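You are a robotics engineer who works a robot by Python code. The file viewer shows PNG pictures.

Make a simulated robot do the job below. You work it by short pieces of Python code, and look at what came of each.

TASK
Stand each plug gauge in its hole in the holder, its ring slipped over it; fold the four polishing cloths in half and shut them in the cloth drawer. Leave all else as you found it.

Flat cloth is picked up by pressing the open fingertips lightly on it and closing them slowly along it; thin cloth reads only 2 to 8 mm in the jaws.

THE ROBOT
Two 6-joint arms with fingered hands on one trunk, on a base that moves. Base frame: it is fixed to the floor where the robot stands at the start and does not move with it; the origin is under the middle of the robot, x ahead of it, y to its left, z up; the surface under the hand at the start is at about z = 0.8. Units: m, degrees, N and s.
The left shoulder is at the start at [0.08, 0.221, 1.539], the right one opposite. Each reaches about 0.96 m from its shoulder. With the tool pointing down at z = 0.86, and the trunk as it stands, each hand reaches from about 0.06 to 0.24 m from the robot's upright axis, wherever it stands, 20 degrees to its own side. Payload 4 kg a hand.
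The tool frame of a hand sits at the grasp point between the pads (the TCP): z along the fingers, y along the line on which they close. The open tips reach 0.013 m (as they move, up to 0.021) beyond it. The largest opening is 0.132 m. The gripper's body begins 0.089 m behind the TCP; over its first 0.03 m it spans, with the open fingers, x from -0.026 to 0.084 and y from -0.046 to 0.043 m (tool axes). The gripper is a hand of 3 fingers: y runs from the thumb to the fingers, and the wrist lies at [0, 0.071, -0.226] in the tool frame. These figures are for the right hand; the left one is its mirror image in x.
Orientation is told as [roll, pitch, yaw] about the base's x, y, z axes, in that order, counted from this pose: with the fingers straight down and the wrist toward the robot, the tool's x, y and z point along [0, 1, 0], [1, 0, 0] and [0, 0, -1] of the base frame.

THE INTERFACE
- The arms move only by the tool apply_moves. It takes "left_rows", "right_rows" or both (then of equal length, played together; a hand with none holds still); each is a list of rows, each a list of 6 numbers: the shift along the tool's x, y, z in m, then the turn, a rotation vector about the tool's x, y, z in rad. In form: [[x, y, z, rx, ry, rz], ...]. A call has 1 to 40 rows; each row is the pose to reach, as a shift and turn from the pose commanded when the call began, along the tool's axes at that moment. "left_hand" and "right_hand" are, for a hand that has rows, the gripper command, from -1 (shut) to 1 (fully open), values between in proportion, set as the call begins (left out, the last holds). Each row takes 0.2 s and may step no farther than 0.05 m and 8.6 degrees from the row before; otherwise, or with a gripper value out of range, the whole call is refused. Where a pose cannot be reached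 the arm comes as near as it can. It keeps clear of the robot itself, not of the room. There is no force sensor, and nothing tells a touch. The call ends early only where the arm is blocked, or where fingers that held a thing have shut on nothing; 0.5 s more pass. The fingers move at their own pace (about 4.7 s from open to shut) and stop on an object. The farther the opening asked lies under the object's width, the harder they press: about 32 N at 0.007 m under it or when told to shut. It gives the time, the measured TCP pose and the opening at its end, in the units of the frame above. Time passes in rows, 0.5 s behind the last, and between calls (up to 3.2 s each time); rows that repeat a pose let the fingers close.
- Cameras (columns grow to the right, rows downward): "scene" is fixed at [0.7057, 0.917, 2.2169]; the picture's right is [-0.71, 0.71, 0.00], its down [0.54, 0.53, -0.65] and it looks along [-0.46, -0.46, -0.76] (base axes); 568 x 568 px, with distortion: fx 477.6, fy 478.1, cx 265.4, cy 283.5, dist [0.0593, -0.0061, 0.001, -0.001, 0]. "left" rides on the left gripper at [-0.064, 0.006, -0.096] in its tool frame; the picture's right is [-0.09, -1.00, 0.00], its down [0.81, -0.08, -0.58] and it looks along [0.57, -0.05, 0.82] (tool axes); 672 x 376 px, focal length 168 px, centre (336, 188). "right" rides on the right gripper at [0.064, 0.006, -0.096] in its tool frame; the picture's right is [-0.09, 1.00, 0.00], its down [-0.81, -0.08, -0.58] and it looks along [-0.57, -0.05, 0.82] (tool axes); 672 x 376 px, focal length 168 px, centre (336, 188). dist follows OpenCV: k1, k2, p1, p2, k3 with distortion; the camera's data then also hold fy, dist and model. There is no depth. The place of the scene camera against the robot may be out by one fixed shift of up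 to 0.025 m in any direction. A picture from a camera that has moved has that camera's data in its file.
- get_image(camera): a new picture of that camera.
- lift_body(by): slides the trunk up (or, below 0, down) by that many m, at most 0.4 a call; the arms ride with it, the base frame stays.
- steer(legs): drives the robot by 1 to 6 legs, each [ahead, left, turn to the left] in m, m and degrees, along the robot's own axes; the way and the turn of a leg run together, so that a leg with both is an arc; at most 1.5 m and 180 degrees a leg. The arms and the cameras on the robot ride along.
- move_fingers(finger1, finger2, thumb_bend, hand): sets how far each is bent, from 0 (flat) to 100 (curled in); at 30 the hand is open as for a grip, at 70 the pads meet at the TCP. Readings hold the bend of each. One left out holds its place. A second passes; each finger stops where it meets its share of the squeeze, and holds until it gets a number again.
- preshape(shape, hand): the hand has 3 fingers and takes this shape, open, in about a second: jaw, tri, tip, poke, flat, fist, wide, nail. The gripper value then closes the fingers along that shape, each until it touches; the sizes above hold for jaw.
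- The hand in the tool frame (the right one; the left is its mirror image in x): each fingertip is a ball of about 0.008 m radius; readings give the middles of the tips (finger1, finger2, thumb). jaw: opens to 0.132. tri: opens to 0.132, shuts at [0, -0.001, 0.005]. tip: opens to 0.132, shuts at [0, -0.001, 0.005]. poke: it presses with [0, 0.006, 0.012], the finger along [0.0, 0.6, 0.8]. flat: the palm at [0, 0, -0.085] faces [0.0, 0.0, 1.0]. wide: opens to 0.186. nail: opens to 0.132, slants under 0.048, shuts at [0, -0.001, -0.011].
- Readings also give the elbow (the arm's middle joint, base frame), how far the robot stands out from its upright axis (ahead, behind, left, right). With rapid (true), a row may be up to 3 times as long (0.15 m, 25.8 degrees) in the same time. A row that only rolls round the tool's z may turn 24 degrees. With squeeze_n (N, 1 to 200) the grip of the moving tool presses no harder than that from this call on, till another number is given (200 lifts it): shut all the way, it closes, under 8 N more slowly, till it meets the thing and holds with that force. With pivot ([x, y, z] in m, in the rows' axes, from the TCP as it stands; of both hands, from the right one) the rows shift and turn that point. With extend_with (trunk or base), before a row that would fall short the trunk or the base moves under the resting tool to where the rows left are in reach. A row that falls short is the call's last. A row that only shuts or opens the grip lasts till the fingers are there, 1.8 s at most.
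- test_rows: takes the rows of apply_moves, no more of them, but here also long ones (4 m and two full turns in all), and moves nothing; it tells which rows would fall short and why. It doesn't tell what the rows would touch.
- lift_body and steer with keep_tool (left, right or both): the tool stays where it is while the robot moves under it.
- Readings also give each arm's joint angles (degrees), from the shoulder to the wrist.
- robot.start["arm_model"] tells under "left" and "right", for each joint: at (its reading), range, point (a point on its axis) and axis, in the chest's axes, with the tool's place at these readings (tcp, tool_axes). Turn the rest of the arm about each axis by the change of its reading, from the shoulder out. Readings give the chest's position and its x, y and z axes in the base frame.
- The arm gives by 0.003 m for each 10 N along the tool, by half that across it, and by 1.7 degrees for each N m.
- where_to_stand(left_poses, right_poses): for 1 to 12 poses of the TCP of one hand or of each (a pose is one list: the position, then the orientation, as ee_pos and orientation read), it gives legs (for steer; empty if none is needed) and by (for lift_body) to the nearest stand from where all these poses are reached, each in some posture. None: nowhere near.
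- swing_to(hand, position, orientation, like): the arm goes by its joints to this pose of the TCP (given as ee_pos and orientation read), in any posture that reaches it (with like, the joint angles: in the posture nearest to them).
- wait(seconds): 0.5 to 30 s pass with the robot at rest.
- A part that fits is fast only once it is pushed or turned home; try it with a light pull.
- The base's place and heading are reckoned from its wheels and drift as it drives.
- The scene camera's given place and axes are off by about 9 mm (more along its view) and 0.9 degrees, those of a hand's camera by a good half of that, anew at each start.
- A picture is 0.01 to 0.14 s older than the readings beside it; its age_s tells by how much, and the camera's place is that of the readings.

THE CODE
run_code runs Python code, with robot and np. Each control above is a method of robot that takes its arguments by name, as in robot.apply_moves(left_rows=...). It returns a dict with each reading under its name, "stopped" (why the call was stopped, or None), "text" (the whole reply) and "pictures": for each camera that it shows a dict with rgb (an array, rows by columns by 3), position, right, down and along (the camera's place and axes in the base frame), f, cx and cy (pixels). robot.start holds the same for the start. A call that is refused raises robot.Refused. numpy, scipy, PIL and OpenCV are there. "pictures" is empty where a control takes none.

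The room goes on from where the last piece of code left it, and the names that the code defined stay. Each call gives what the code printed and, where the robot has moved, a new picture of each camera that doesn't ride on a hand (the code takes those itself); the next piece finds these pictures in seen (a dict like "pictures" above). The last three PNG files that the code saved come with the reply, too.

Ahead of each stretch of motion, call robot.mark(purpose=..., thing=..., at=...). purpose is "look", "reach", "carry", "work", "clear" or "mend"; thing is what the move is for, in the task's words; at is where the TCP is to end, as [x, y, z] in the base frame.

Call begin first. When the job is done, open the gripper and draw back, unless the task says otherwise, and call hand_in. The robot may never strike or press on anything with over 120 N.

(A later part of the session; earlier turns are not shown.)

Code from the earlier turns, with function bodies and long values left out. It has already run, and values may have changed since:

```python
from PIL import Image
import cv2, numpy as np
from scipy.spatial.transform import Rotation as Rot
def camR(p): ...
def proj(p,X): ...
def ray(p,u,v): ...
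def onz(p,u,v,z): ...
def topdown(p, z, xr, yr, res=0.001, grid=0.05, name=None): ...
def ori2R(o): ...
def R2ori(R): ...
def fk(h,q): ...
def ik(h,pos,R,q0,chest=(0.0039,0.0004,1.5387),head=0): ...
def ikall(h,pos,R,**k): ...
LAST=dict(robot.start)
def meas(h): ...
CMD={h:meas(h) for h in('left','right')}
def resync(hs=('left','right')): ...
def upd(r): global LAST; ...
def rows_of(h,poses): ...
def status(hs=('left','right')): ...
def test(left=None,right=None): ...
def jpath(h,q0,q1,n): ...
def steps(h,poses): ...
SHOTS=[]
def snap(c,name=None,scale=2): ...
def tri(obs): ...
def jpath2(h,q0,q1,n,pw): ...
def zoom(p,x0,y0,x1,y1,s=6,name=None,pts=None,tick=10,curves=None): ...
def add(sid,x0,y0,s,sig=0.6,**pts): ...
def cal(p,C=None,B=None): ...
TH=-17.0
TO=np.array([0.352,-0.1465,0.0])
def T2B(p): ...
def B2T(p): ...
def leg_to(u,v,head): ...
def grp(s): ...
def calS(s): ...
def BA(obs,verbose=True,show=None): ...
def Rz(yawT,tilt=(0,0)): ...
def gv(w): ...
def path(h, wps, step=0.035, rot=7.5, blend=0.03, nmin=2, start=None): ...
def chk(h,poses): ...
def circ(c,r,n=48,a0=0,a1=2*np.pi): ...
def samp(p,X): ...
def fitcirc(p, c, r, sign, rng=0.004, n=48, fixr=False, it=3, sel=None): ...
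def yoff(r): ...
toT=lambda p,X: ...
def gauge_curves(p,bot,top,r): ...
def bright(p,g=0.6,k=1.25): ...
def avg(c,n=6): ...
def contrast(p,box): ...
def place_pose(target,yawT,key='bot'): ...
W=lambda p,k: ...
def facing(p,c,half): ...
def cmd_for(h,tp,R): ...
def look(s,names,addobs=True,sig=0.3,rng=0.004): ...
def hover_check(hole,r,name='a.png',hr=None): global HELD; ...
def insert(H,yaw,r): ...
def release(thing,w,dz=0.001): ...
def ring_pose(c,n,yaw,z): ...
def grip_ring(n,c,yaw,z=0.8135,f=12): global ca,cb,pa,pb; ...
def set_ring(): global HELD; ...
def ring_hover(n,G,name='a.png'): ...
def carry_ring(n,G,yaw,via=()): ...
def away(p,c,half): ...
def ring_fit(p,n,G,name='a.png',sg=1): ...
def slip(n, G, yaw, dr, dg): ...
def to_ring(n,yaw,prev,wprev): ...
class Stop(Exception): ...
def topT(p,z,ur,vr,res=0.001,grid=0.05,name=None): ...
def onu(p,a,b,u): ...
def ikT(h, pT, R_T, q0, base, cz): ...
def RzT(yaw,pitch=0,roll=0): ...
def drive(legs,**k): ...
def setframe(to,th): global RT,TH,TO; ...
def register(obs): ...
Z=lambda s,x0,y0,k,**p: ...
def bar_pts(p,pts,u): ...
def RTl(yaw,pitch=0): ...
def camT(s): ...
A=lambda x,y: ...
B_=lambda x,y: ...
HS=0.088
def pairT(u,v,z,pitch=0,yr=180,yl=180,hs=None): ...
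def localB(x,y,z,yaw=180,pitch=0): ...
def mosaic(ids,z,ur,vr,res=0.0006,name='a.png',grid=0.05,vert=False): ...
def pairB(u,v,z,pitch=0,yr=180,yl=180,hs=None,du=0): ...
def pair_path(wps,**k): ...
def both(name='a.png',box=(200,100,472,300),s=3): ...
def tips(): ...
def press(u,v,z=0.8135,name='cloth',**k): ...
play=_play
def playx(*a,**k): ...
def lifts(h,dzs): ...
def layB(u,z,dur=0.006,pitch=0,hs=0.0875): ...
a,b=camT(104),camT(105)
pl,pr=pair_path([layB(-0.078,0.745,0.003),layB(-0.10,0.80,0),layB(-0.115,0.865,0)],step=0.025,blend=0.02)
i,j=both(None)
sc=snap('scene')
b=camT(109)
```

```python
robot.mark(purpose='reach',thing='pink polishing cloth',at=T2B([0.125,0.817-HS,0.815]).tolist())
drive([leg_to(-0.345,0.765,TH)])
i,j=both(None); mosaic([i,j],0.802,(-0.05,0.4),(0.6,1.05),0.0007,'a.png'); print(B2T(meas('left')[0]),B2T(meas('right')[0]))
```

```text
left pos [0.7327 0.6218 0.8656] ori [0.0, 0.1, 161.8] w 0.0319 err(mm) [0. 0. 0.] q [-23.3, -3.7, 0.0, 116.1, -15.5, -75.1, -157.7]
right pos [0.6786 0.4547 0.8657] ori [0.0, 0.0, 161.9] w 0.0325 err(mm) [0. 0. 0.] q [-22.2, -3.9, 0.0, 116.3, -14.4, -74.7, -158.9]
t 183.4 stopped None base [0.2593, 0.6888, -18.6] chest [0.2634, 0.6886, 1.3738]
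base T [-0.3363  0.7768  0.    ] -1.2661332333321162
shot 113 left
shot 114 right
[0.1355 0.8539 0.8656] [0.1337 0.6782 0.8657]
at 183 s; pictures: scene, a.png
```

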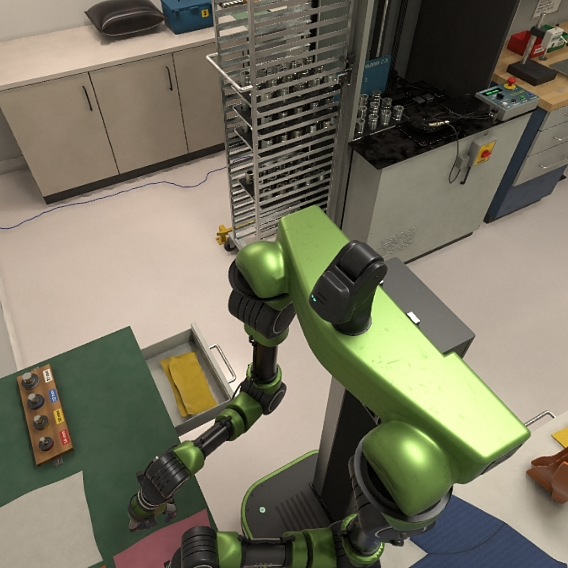

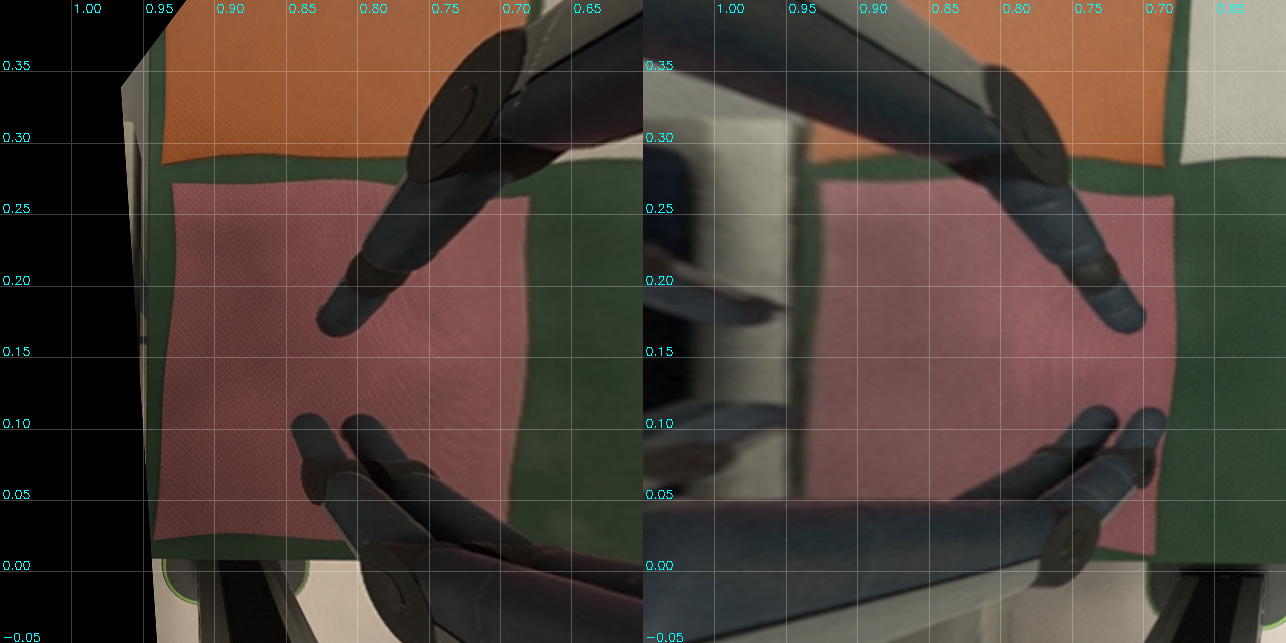

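```python
PITCH={'left':0.2,'right':-1.2}; ZC={'left':0.8145,'right':0.8150}
def pinch(name,uL,vL,uR,vR,w=0.032,depth=0.0028,yl=180,yr=180,via=None):
    P_={'left':(uL,vL,yl),'right':(uR,vR,yr)}
    pose=lambda z:{h:(T2B([P_[h][0],P_[h][1],z]),RTl(P_[h][2],PITCH[h])) for h in P_}
    robot.mark(purpose='reach',thing=name,at=pose(0.815)['right'][0].tolist())
    pl,pr=pair_path((via or [])+[pose(0.845),pose(0.823)],step=0.025,blend=0.02); test(pl,pr)
    playx(pl,pr,lh=gv(w),rh=gv(w))
    dn={}
    for h in P_:
        off=meas(h)[0]-CMD[h][0]; p,R=pose(ZC[h]-depth)[h]; dn[h]=[(p-off+[0,0,0.004],R),(p-off,R)]
    playx(dn['left'],dn['right'],quiet=True); print('pressed z',meas('left')[0][2],meas('right')[0][2],LAST['left_orientation'],LAST['right_orientation'])
    ids=both(None)
    robot.mark(purpose='work',thing=name,at=pose(0.815)['right'][0].tolist())
    play([dn['left'][-1]]*2,[dn['right'][-1]]*2,lh=-1,rh=-1); tips()
    return ids
ids=pinch('pink polishing cloth',0.141,0.895,0.132,0.719)
i,j=both(box=(100,60,572,330))
```

```text
every row is in reach
left fingertips at the last pose, as now bent (base frame): [[0.73, 0.677, 0.818], [0.723, 0.654, 0.817], [0.774, 0.651, 0.82]]
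right fingertips at the last pose, as now bent (base frame): [[0.662, 0.488, 0.818], [0.669, 0.511, 0.818], [0.712, 0.485, 0.818]]
left pos [0.7493 0.6579 0.8233] ori [-0.1, -0.1, 162.7] w 0.0319 err(mm) [-0.9 -1.5  0.3] q [-16.4, -6.3, 0.0, 111.5, -12.2, -67.0, -161.7]
right pos [0.6877 0.4925 0.823 ] ori [-0.2, -1.1, 162.7] w 0.0325 err(mm) [-1.4 -1.6  0. ] q [-28.0, -2.4, 0.0, 107.6, -17.5, -70.2, -152.2]
t 184.7 stopped None base [0.2591, 0.6881, -18.2] chest [0.2609, 0.6857, 1.374]
pressed z 0.8143 0.8146 [-0.1, -0.1, 162.7] [-0.2, -0.9, 162.6]
shot 115 left
shot 116 right
left pos [0.749  0.6591 0.8129] ori [-0.1, 0.1, 162.8] w 0.0062 err(mm) [-2.  -1.9  1.5] q [-16.3, -6.6, 0.0, 109.9, -12.4, -65.0, -161.2]
right pos [0.6894 0.4954 0.8145] ori [-0.4, -1.1, 162.7] w 0.0031 err(mm) [-1.2 -0.3  2.3] q [-28.1, -2.2, 0.0, 105.8, -17.5, -68.7, -151.5]
t 188.0 stopped None base [0.259, 0.6882, -18.2] chest [0.2593, 0.6864, 1.374]
L [[-0.012, 0.0167, 0.0038], [0.0122, 0.0158, 0.0041], [0.0001, 0.0022, 0.0016]] R [[0.0119, 0.0109, 0.0017], [-0.0123, 0.0098, 0.0036], [-0.0001, 0.0008, 0.0013]]
shot 117 left
shot 118 right
at 188 s; pictures: scene, a.png
```

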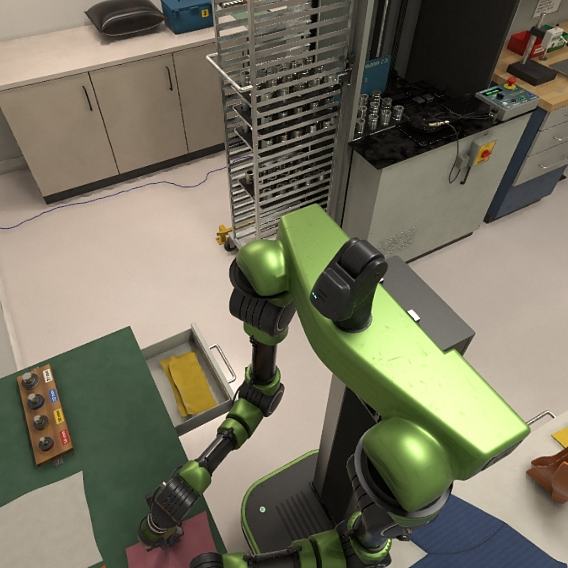

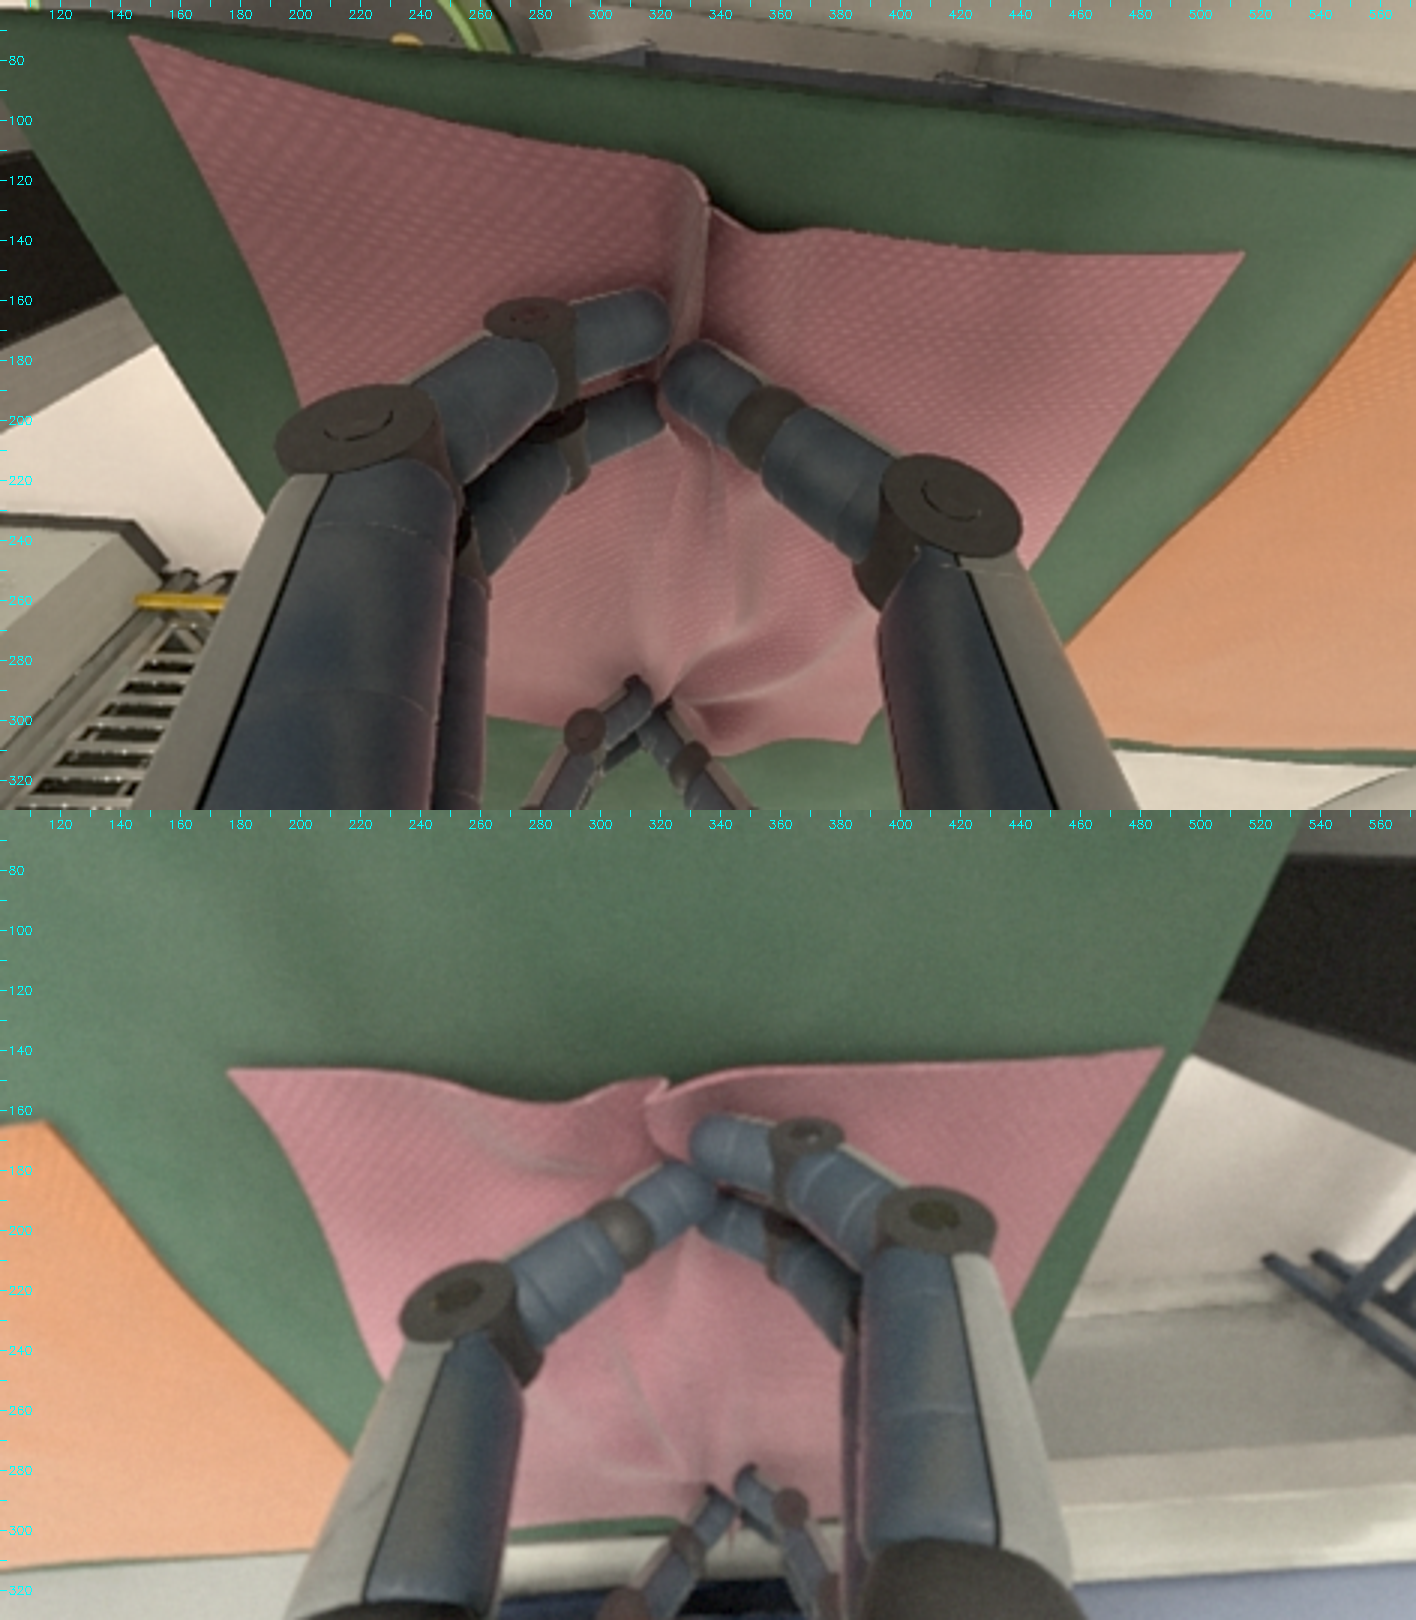

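```python
def halves(i,j,Ln,Lf,Rn,Rf,x0=100,y0=60,H=810):
    out={}
    for s,h,n,f,oy in((i,'left',Ln,Lf,0),(j,'right',Rn,Rf,H)):
        c=camT(s); tp,R=meas(h); T=np.array([B2T(tp+R@t) for t in np.array(LAST[h+'_fingertips'])])
        N=onz(c,x0+n[0]/3,y0+(n[1]-oy)/3,0.802); F=onz(c,x0+f[0]/3,y0+(f[1]-oy)/3,0.802)
        print(h,'near',N,'far',F,'fingers',T[:2].mean(0),'thumb',T[2],'len near %.3f far %.3f'%(np.linalg.norm((N-T[:2].mean(0))[:2]),np.linalg.norm((F-T[2])[:2])))
halves(i,j,(129,35),(1245,252),(1164,1048),(226,1070))
mosaic([i,j],0.802,(-0.02,0.3),(0.65,0.97),0.0005,'b.png')
def lift_pair(name,uL,uR,vc,hs=0.0885,z=0.945,yl=180,via=None):
    hi={'left':(T2B([uL,vc+hs,z]),RTl(yl)),'right':(T2B([uR,vc-hs,z]),RTl(180))}
    up={h:(CMD[h][0]+[0,0,0.05],CMD[h][1]) for h in hi}
    robot.mark(purpose='work',thing=name,at=hi['right'][0].tolist())
    pl,pr=pair_path([up]+(via or [])+[hi],step=0.02,blend=0.03)
    pl=lifts('left',[0.004])+pl; pr=lifts('right',[0.004])+pr
    test(pl,pr); play(pl,pr); tips()
```

```text
left near [0.0383 0.948  0.802 ] far [0.2494 0.9276 0.802 ] fingers [0.1237 0.8942 0.8089] thumb [0.1378 0.8942 0.8113] len near 0.101 far 0.116
right near [0.014  0.6981 0.802 ] far [0.2323 0.6793 0.802 ] fingers [0.1215 0.7205 0.8121] thumb [0.131  0.7204 0.8132] len near 0.110 far 0.109
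at 188 s; pictures: b.png
```

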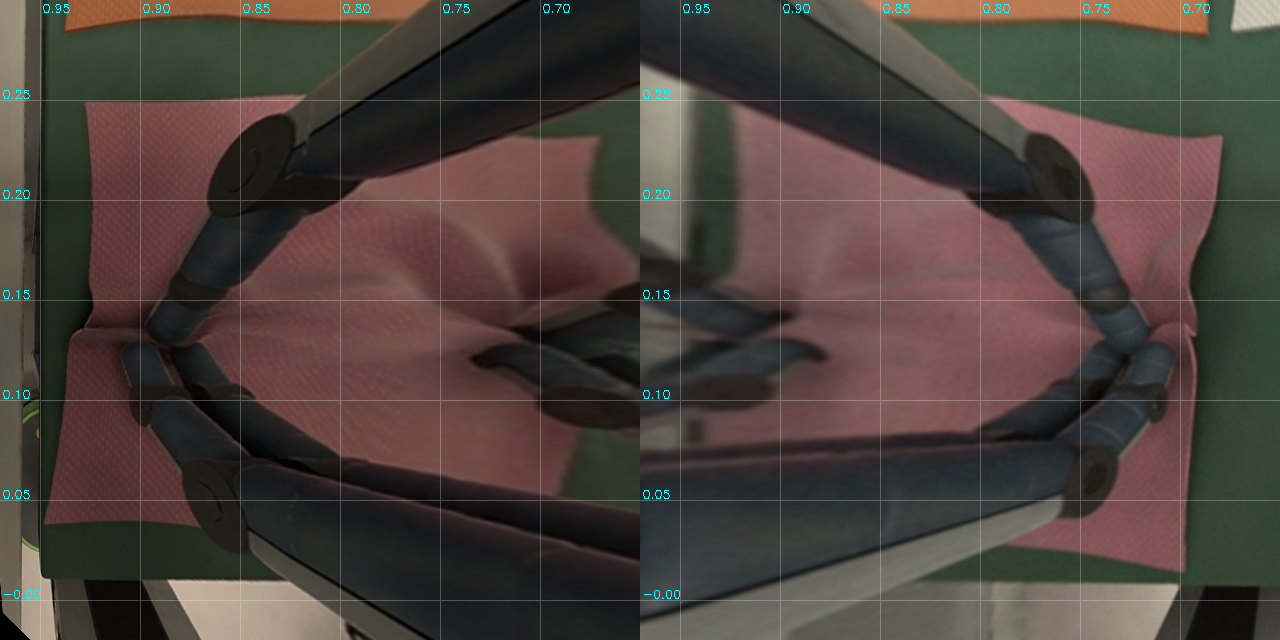

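```python
lift_pair('pink polishing cloth',0.125,0.121,0.80,hs=0.0875,z=0.94)
i,j=both(box=(150,40,522,340))
```

```text
every row is in reach
left fingertips at the last pose, as now bent (base frame): [[0.72, 0.672, 0.937], [0.713, 0.649, 0.936], [0.73, 0.656, 0.94]]
right fingertips at the last pose, as now bent (base frame): [[0.662, 0.481, 0.938], [0.671, 0.503, 0.936], [0.676, 0.489, 0.939]]
left pos [0.7309 0.6548 0.9405] ori [-0.1, 0.2, 162.7] w 0.0062 err(mm) [-1.8 -2.2  0.5] q [-18.9, -2.4, 0.0, 128.1, -12.8, -87.2, -164.0]
right pos [0.6751 0.4895 0.9401] ori [-0.2, 0.0, 162.6] w 0.0028 err(mm) [-1.6 -1.7  0.1] q [-28.1, 1.0, 0.0, 124.3, -17.0, -88.6, -158.0]
t 190.4 stopped None base [0.2591, 0.6882, -18.2] chest [0.2609, 0.6857, 1.3739]
L [[-0.012, 0.0167, 0.0038], [0.0122, 0.0158, 0.0041], [0.0001, 0.0022, 0.0016]] R [[0.0117, 0.0102, 0.0026], [-0.0122, 0.008, 0.0035], [-0.0001, 0.0008, 0.0013]]
shot 119 left
shot 120 right
at 190 s; pictures: scene, a.png
```

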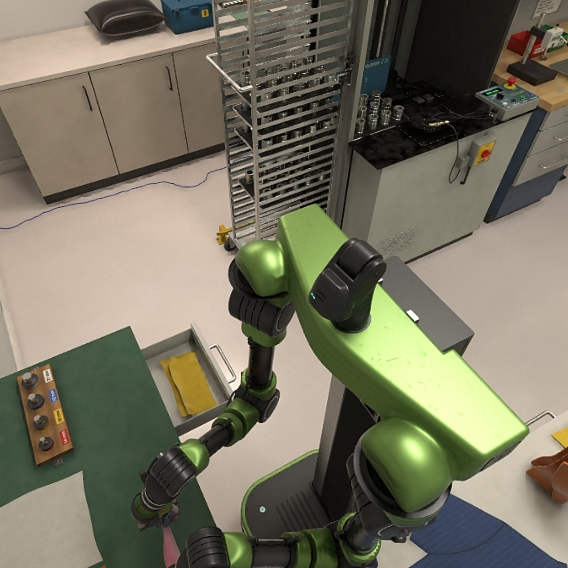

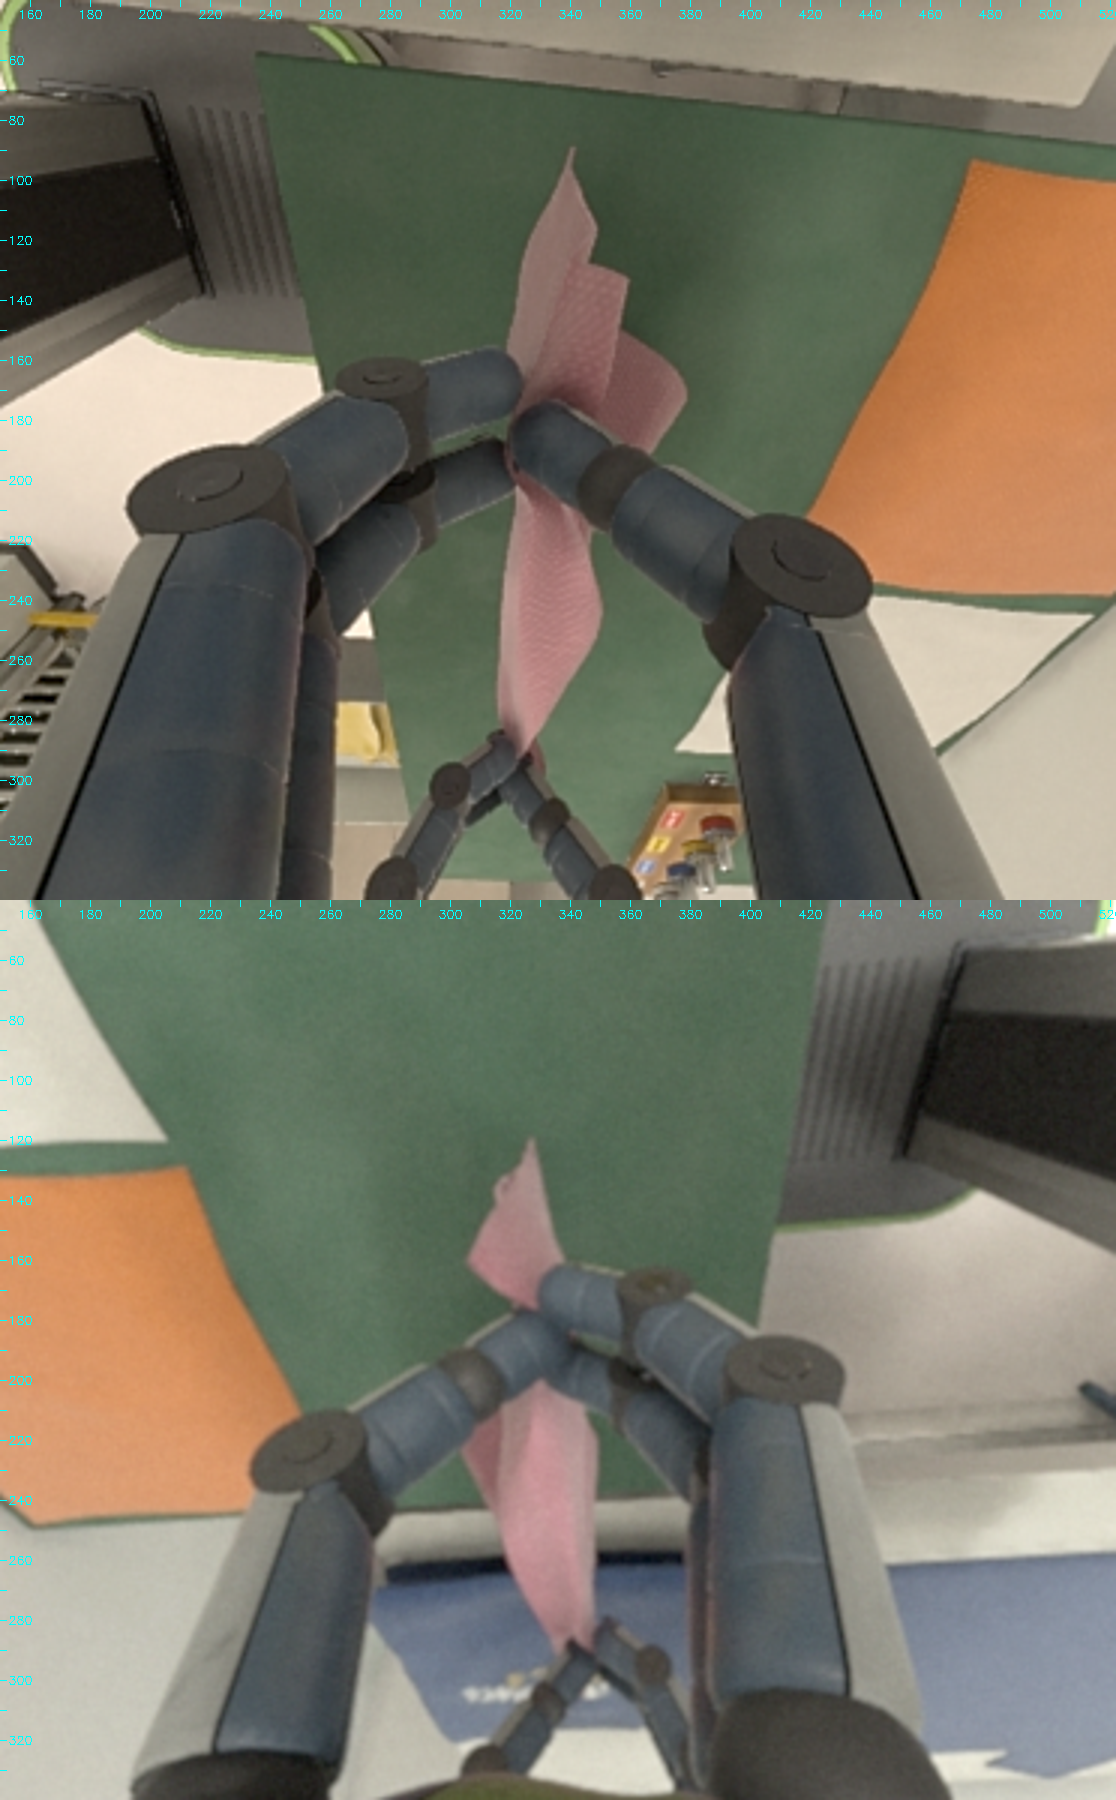

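```python
robot.mark(purpose='carry',thing='pink polishing cloth',at=T2B([-0.085,0.257-HS,0.725]).tolist())
drive([leg_to(-0.705,0.245,TH-1)])
i,j=both(box=(130,20,542,340)); print(B2T(meas('left')[0]),B2T(meas('right')[0]))
mosaic([i,j],0.767,(-0.3,0.1),(0.03,0.5),0.0007,'b.png')
```

```text
left pos [0.2142 0.2474 0.9405] ori [-0.1, 0.2, 161.9] w 0.0062 err(mm) [0. 0. 0.] q [-18.8, -2.3, 0.0, 128.0, -12.8, -87.2, -164.0]
right pos [0.1554 0.0832 0.9402] ori [-0.2, 0.0, 161.8] w 0.0028 err(mm) [0. 0. 0.] q [-28.2, 1.0, 0.0, 124.3, -17.0, -88.5, -158.0]
t 194.6 stopped None base [-0.2606, 0.284, -19.4] chest [-0.2561, 0.2849, 1.374]
base T [-0.712   0.2355  0.    ] -2.0661332333321134
shot 121 left
shot 122 right
[-0.2479  0.342   0.9405] [-0.2551  0.1677  0.9402]
at 195 s; pictures: scene, a.png, b.png
```

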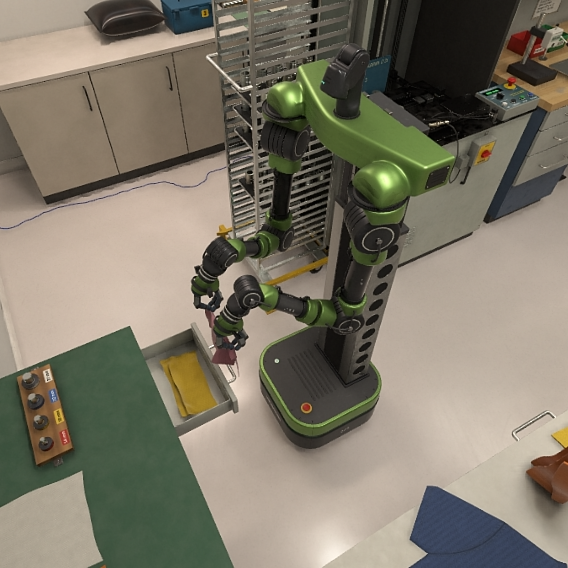

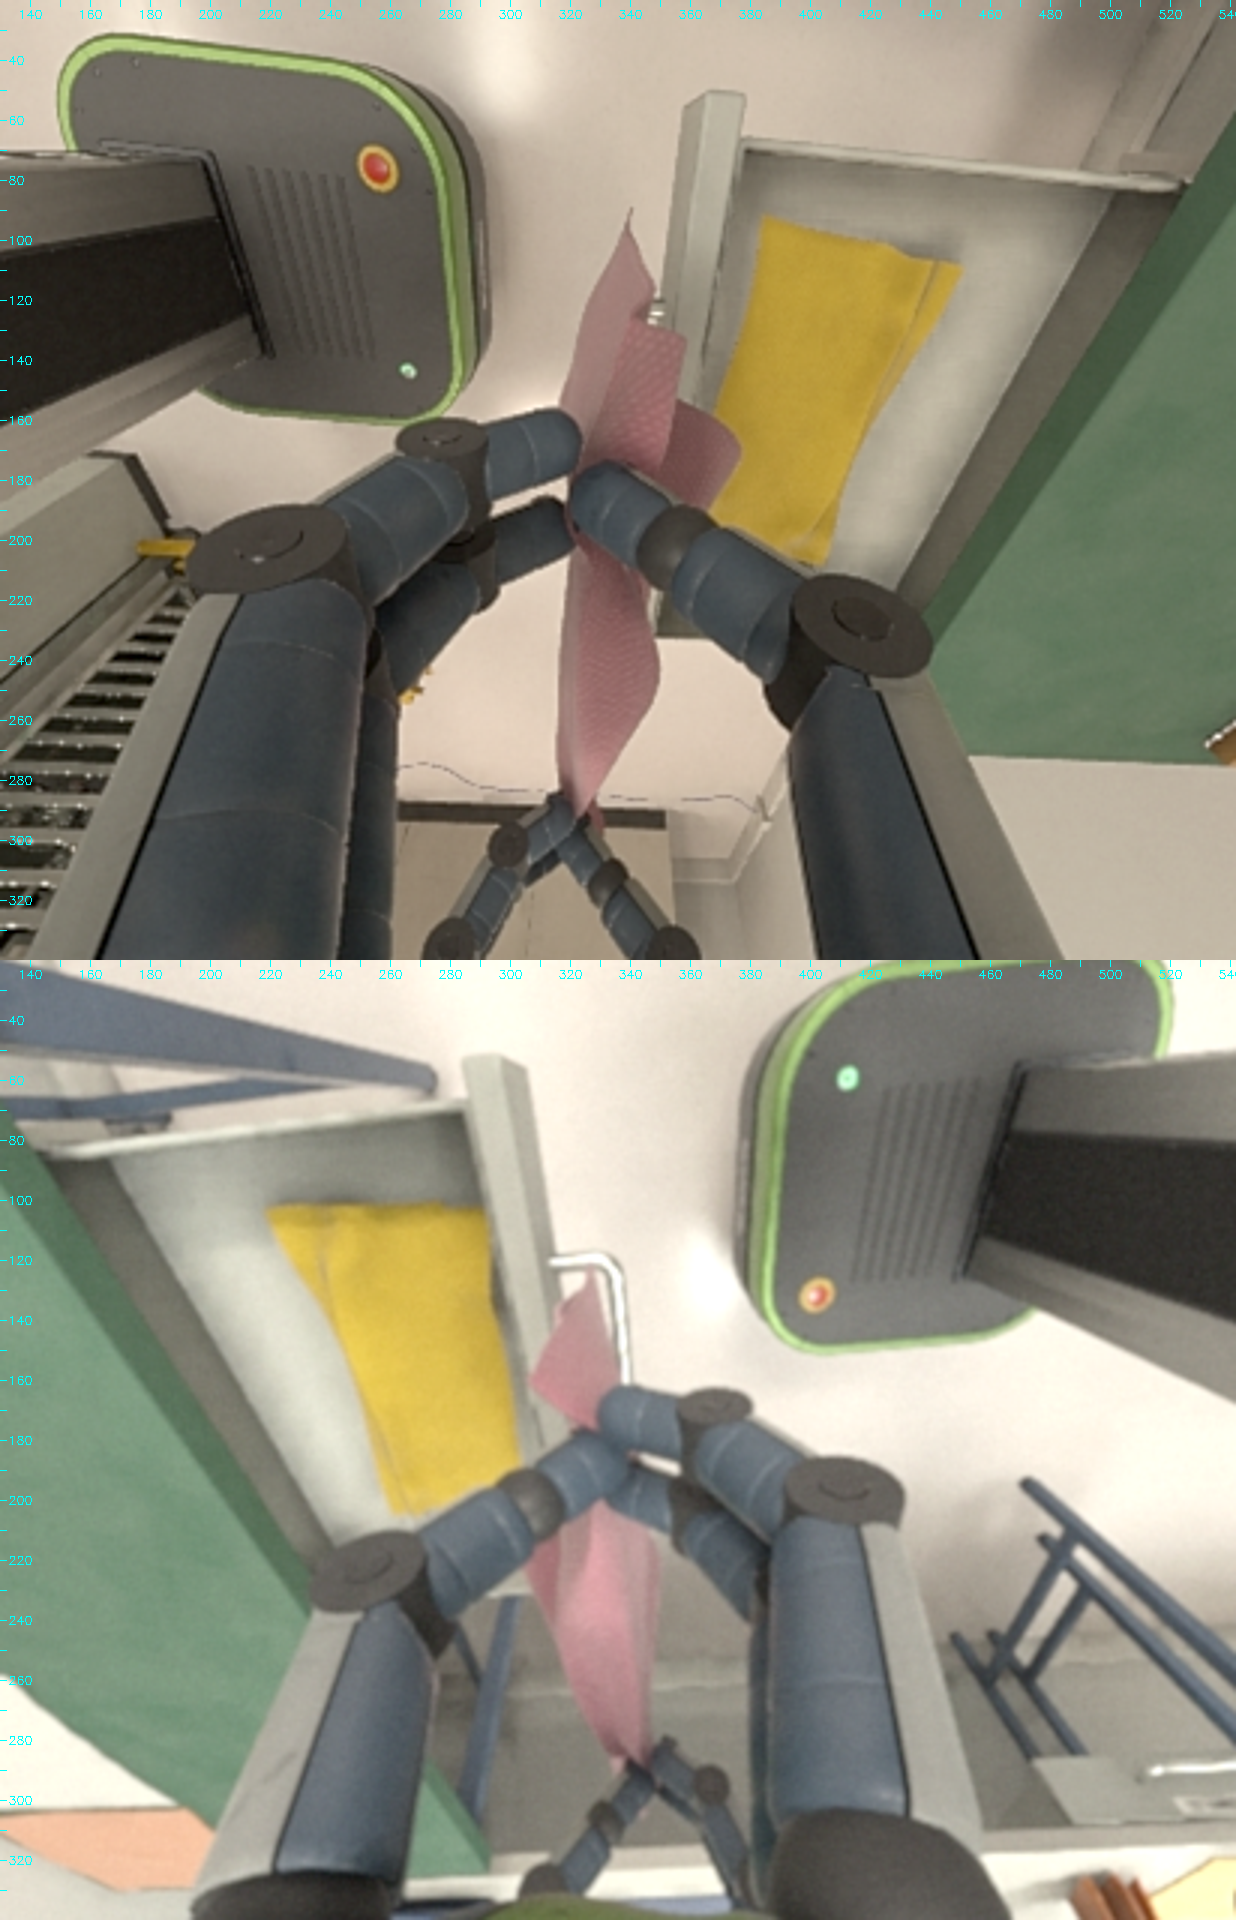

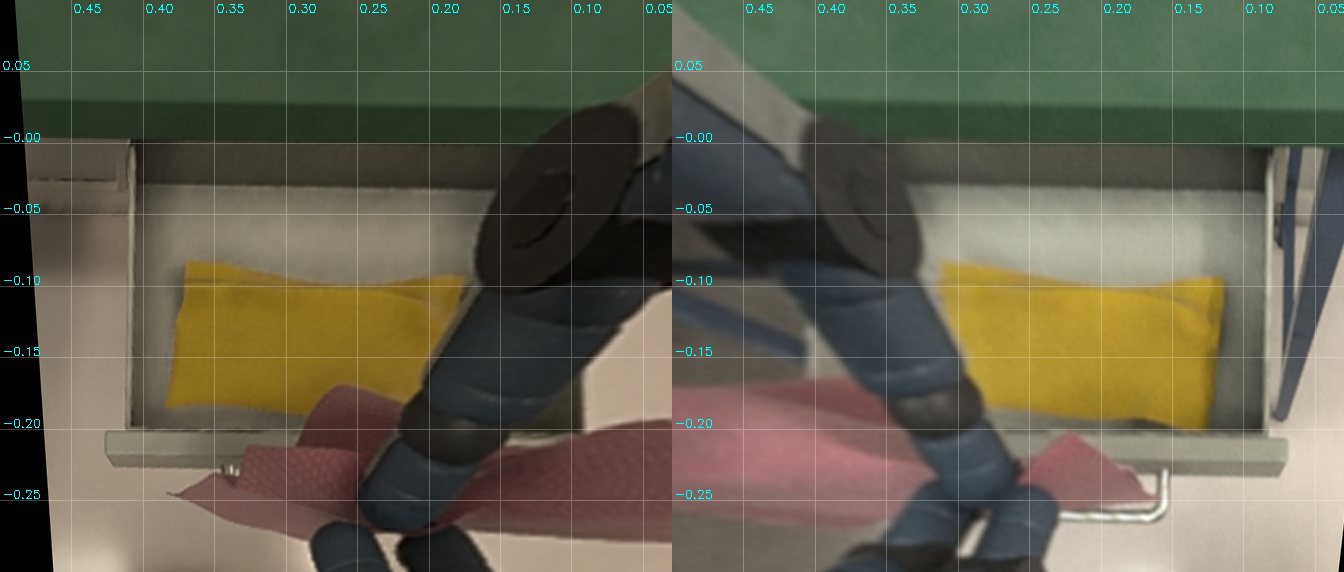

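```python
def rereg(seenL,seenR,trueL=(-0.196,0.436),trueR=(-0.196,0.078)):
    sL,sR,tL,tR=[np.r_[x,0.] for x in(seenL,seenR,trueL,trueR)]
    da=np.degrees(np.arctan2(*(sL-sR)[1::-1])-np.arctan2(*(tL-tR)[1::-1])); mid=T2B((sL+sR)/2)
    Rn=Rot.from_euler('z',TH+da,degrees=True).as_matrix(); setframe(mid-Rn@((tL+tR)/2),TH+da); print('frame',TO,TH)
rereg((-0.201,0.427),(-0.207,0.069))
d=-0.004
w1=[layB(-0.292,0.90,d),layB(-0.29,0.868,d),layB(-0.255,0.853,d),layB(-0.215,0.833,d),layB(-0.17,0.80,d),layB(-0.135,0.772,d)]
pl,pr=pair_path(w1,step=0.02,blend=0.025); print(len(pl)); test(pl,pr)
play(pl,pr); tips(); i,j=both(box=(130,20,542,340))
```

```text
frame [ 0.3335 -0.1609  0.    ] -18.294041333334228
16
every row is in reach
left fingertips at the last pose, as now bent (base frame): [[0.302, 0.225, 0.768], [0.295, 0.203, 0.768], [0.312, 0.21, 0.771]]
right fingertips at the last pose, as now bent (base frame): [[0.242, 0.035, 0.769], [0.251, 0.057, 0.767], [0.255, 0.043, 0.77]]
left pos [0.3134 0.2088 0.7717] ori [-0.1, 0.2, 162.0] w 0.0062 err(mm) [-0.1  0.3 -0.3] q [-14.8, 6.7, 0.0, 88.3, -12.3, -56.5, -160.9]
right pos [0.2548 0.0443 0.7724] ori [-0.2, 0.0, 161.8] w 0.0028 err(mm) [0.1 0.7 0.4] q [-21.1, 9.0, 0.0, 85.6, -15.1, -57.2, -155.9]
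t 199.6 stopped None base [-0.2606, 0.284, -19.4] chest [-0.2549, 0.2852, 1.374]
L [[-0.012, 0.0167, 0.0038], [0.0122, 0.0158, 0.0041], [0.0001, 0.0022, 0.0016]] R [[0.0117, 0.0102, 0.0026], [-0.0122, 0.008, 0.0035], [-0.0001, 0.0008, 0.0013]]
shot 123 left
shot 124 right
at 200 s; pictures: scene, a.png
```

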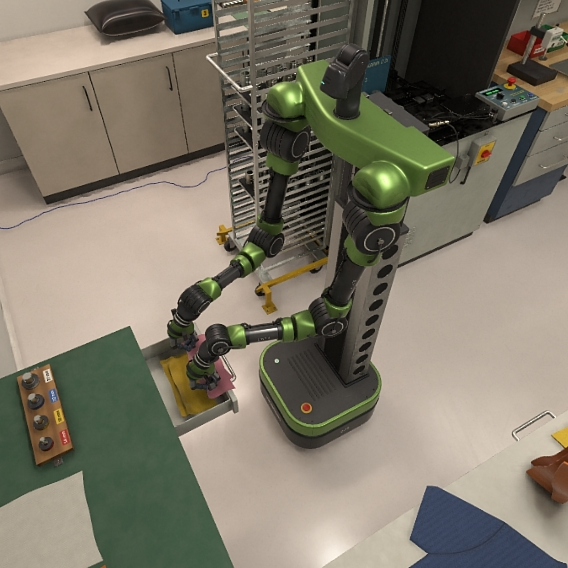

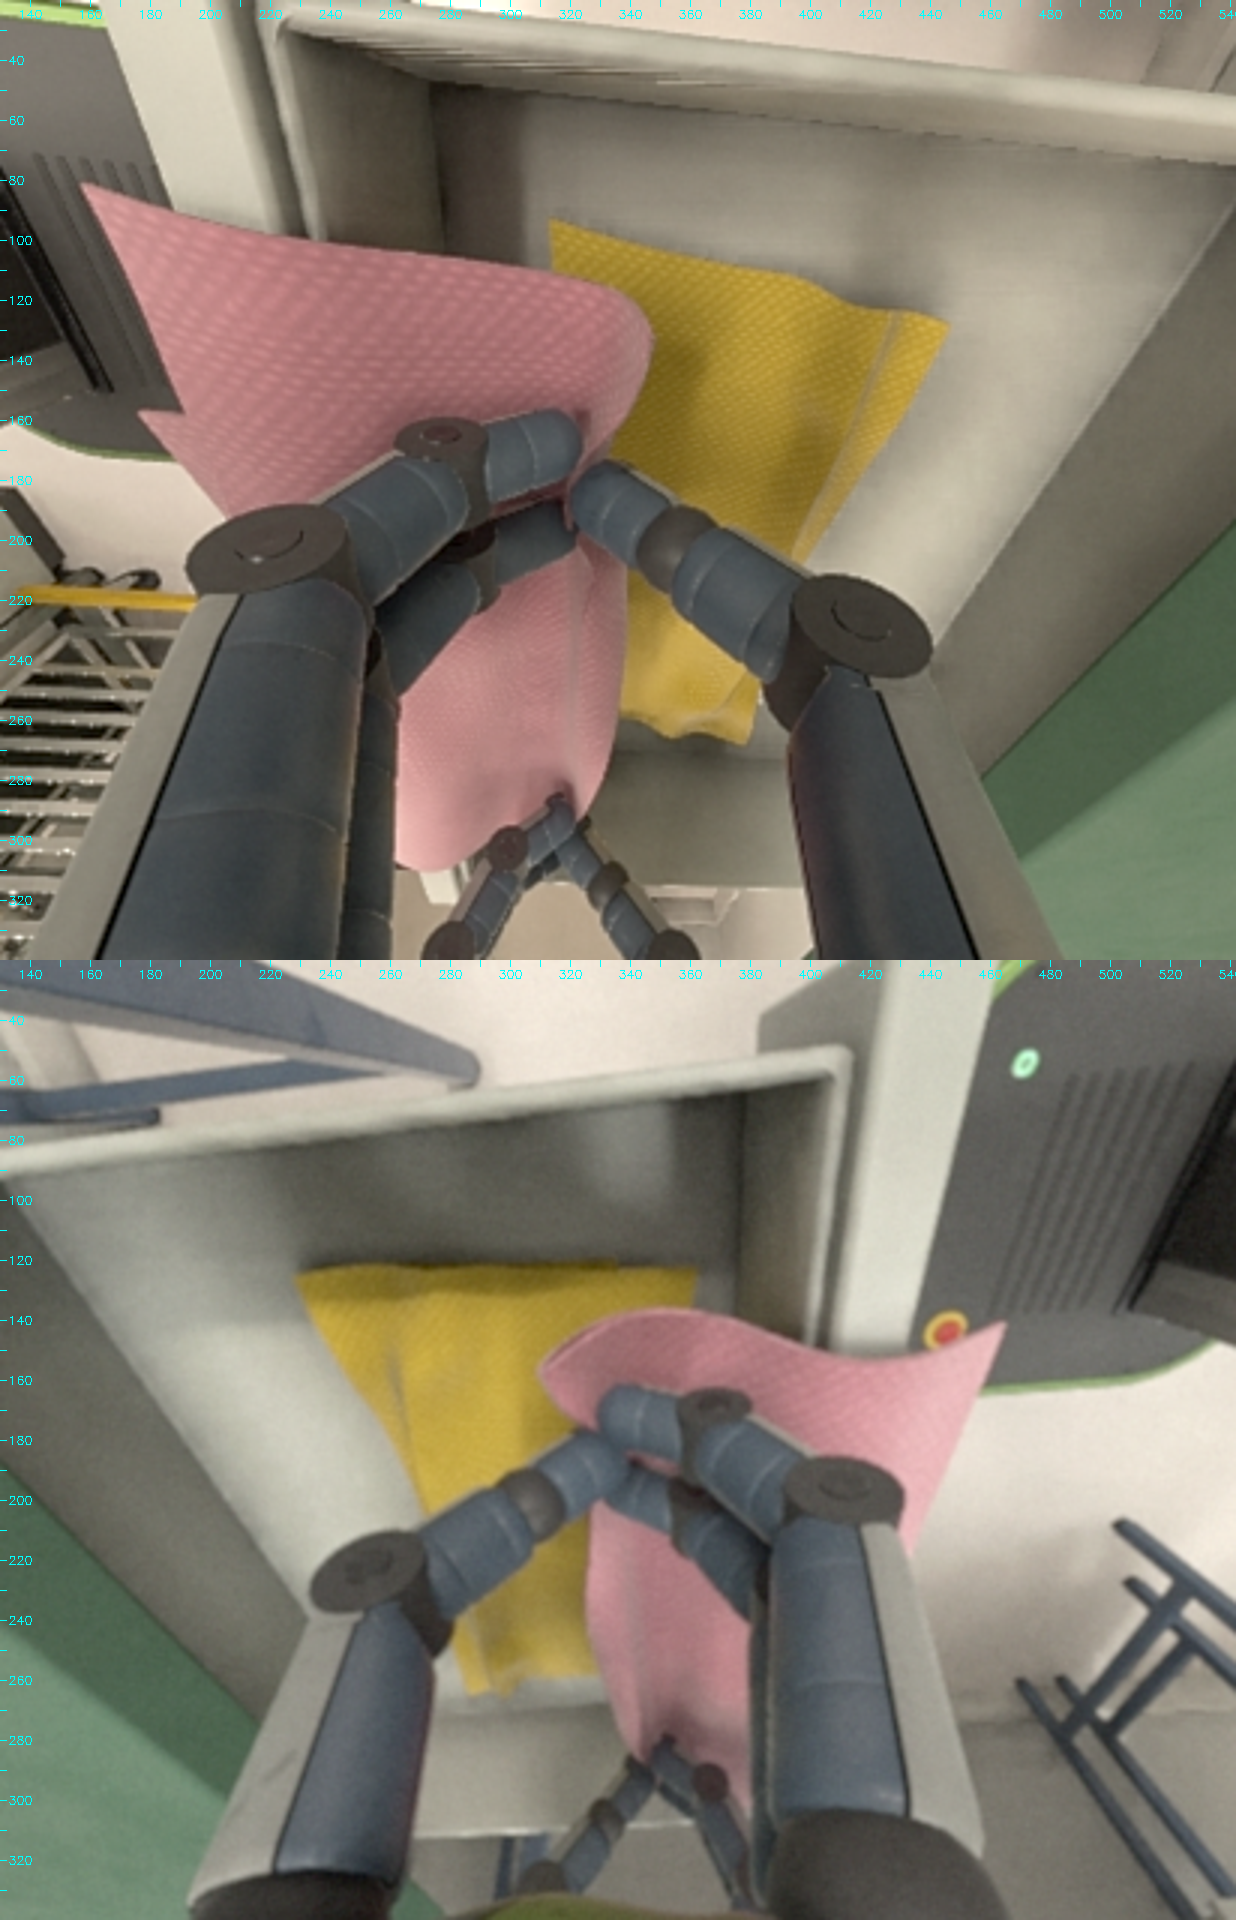

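```python
a,b=camT(123),camT(124)
for z in(0.75,0.768): print(z,onz(a,130+81/3,20+183/3,z),onz(a,130+138/3,20+411/3,z),onz(b,130+1004/3,20+(1321-960)/3,z))
mosaic([123,124],0.768,(-0.3,-0.08),(0.1,0.42),0.0005,'a.png')
sc=snap('scene'); zoom(bright(sc),150,320,260,430,9,'b.png');
```

```text
0.75 [-0.2413  0.3934  0.75  ] [-0.2522  0.346   0.75  ] [-0.246   0.1501  0.75  ]
0.768 [-0.2254  0.3955  0.768 ] [-0.2346  0.3557  0.768 ] [-0.2323  0.1424  0.768 ]
shot 125 scene
at 200 s; pictures: a.png, b.png
```

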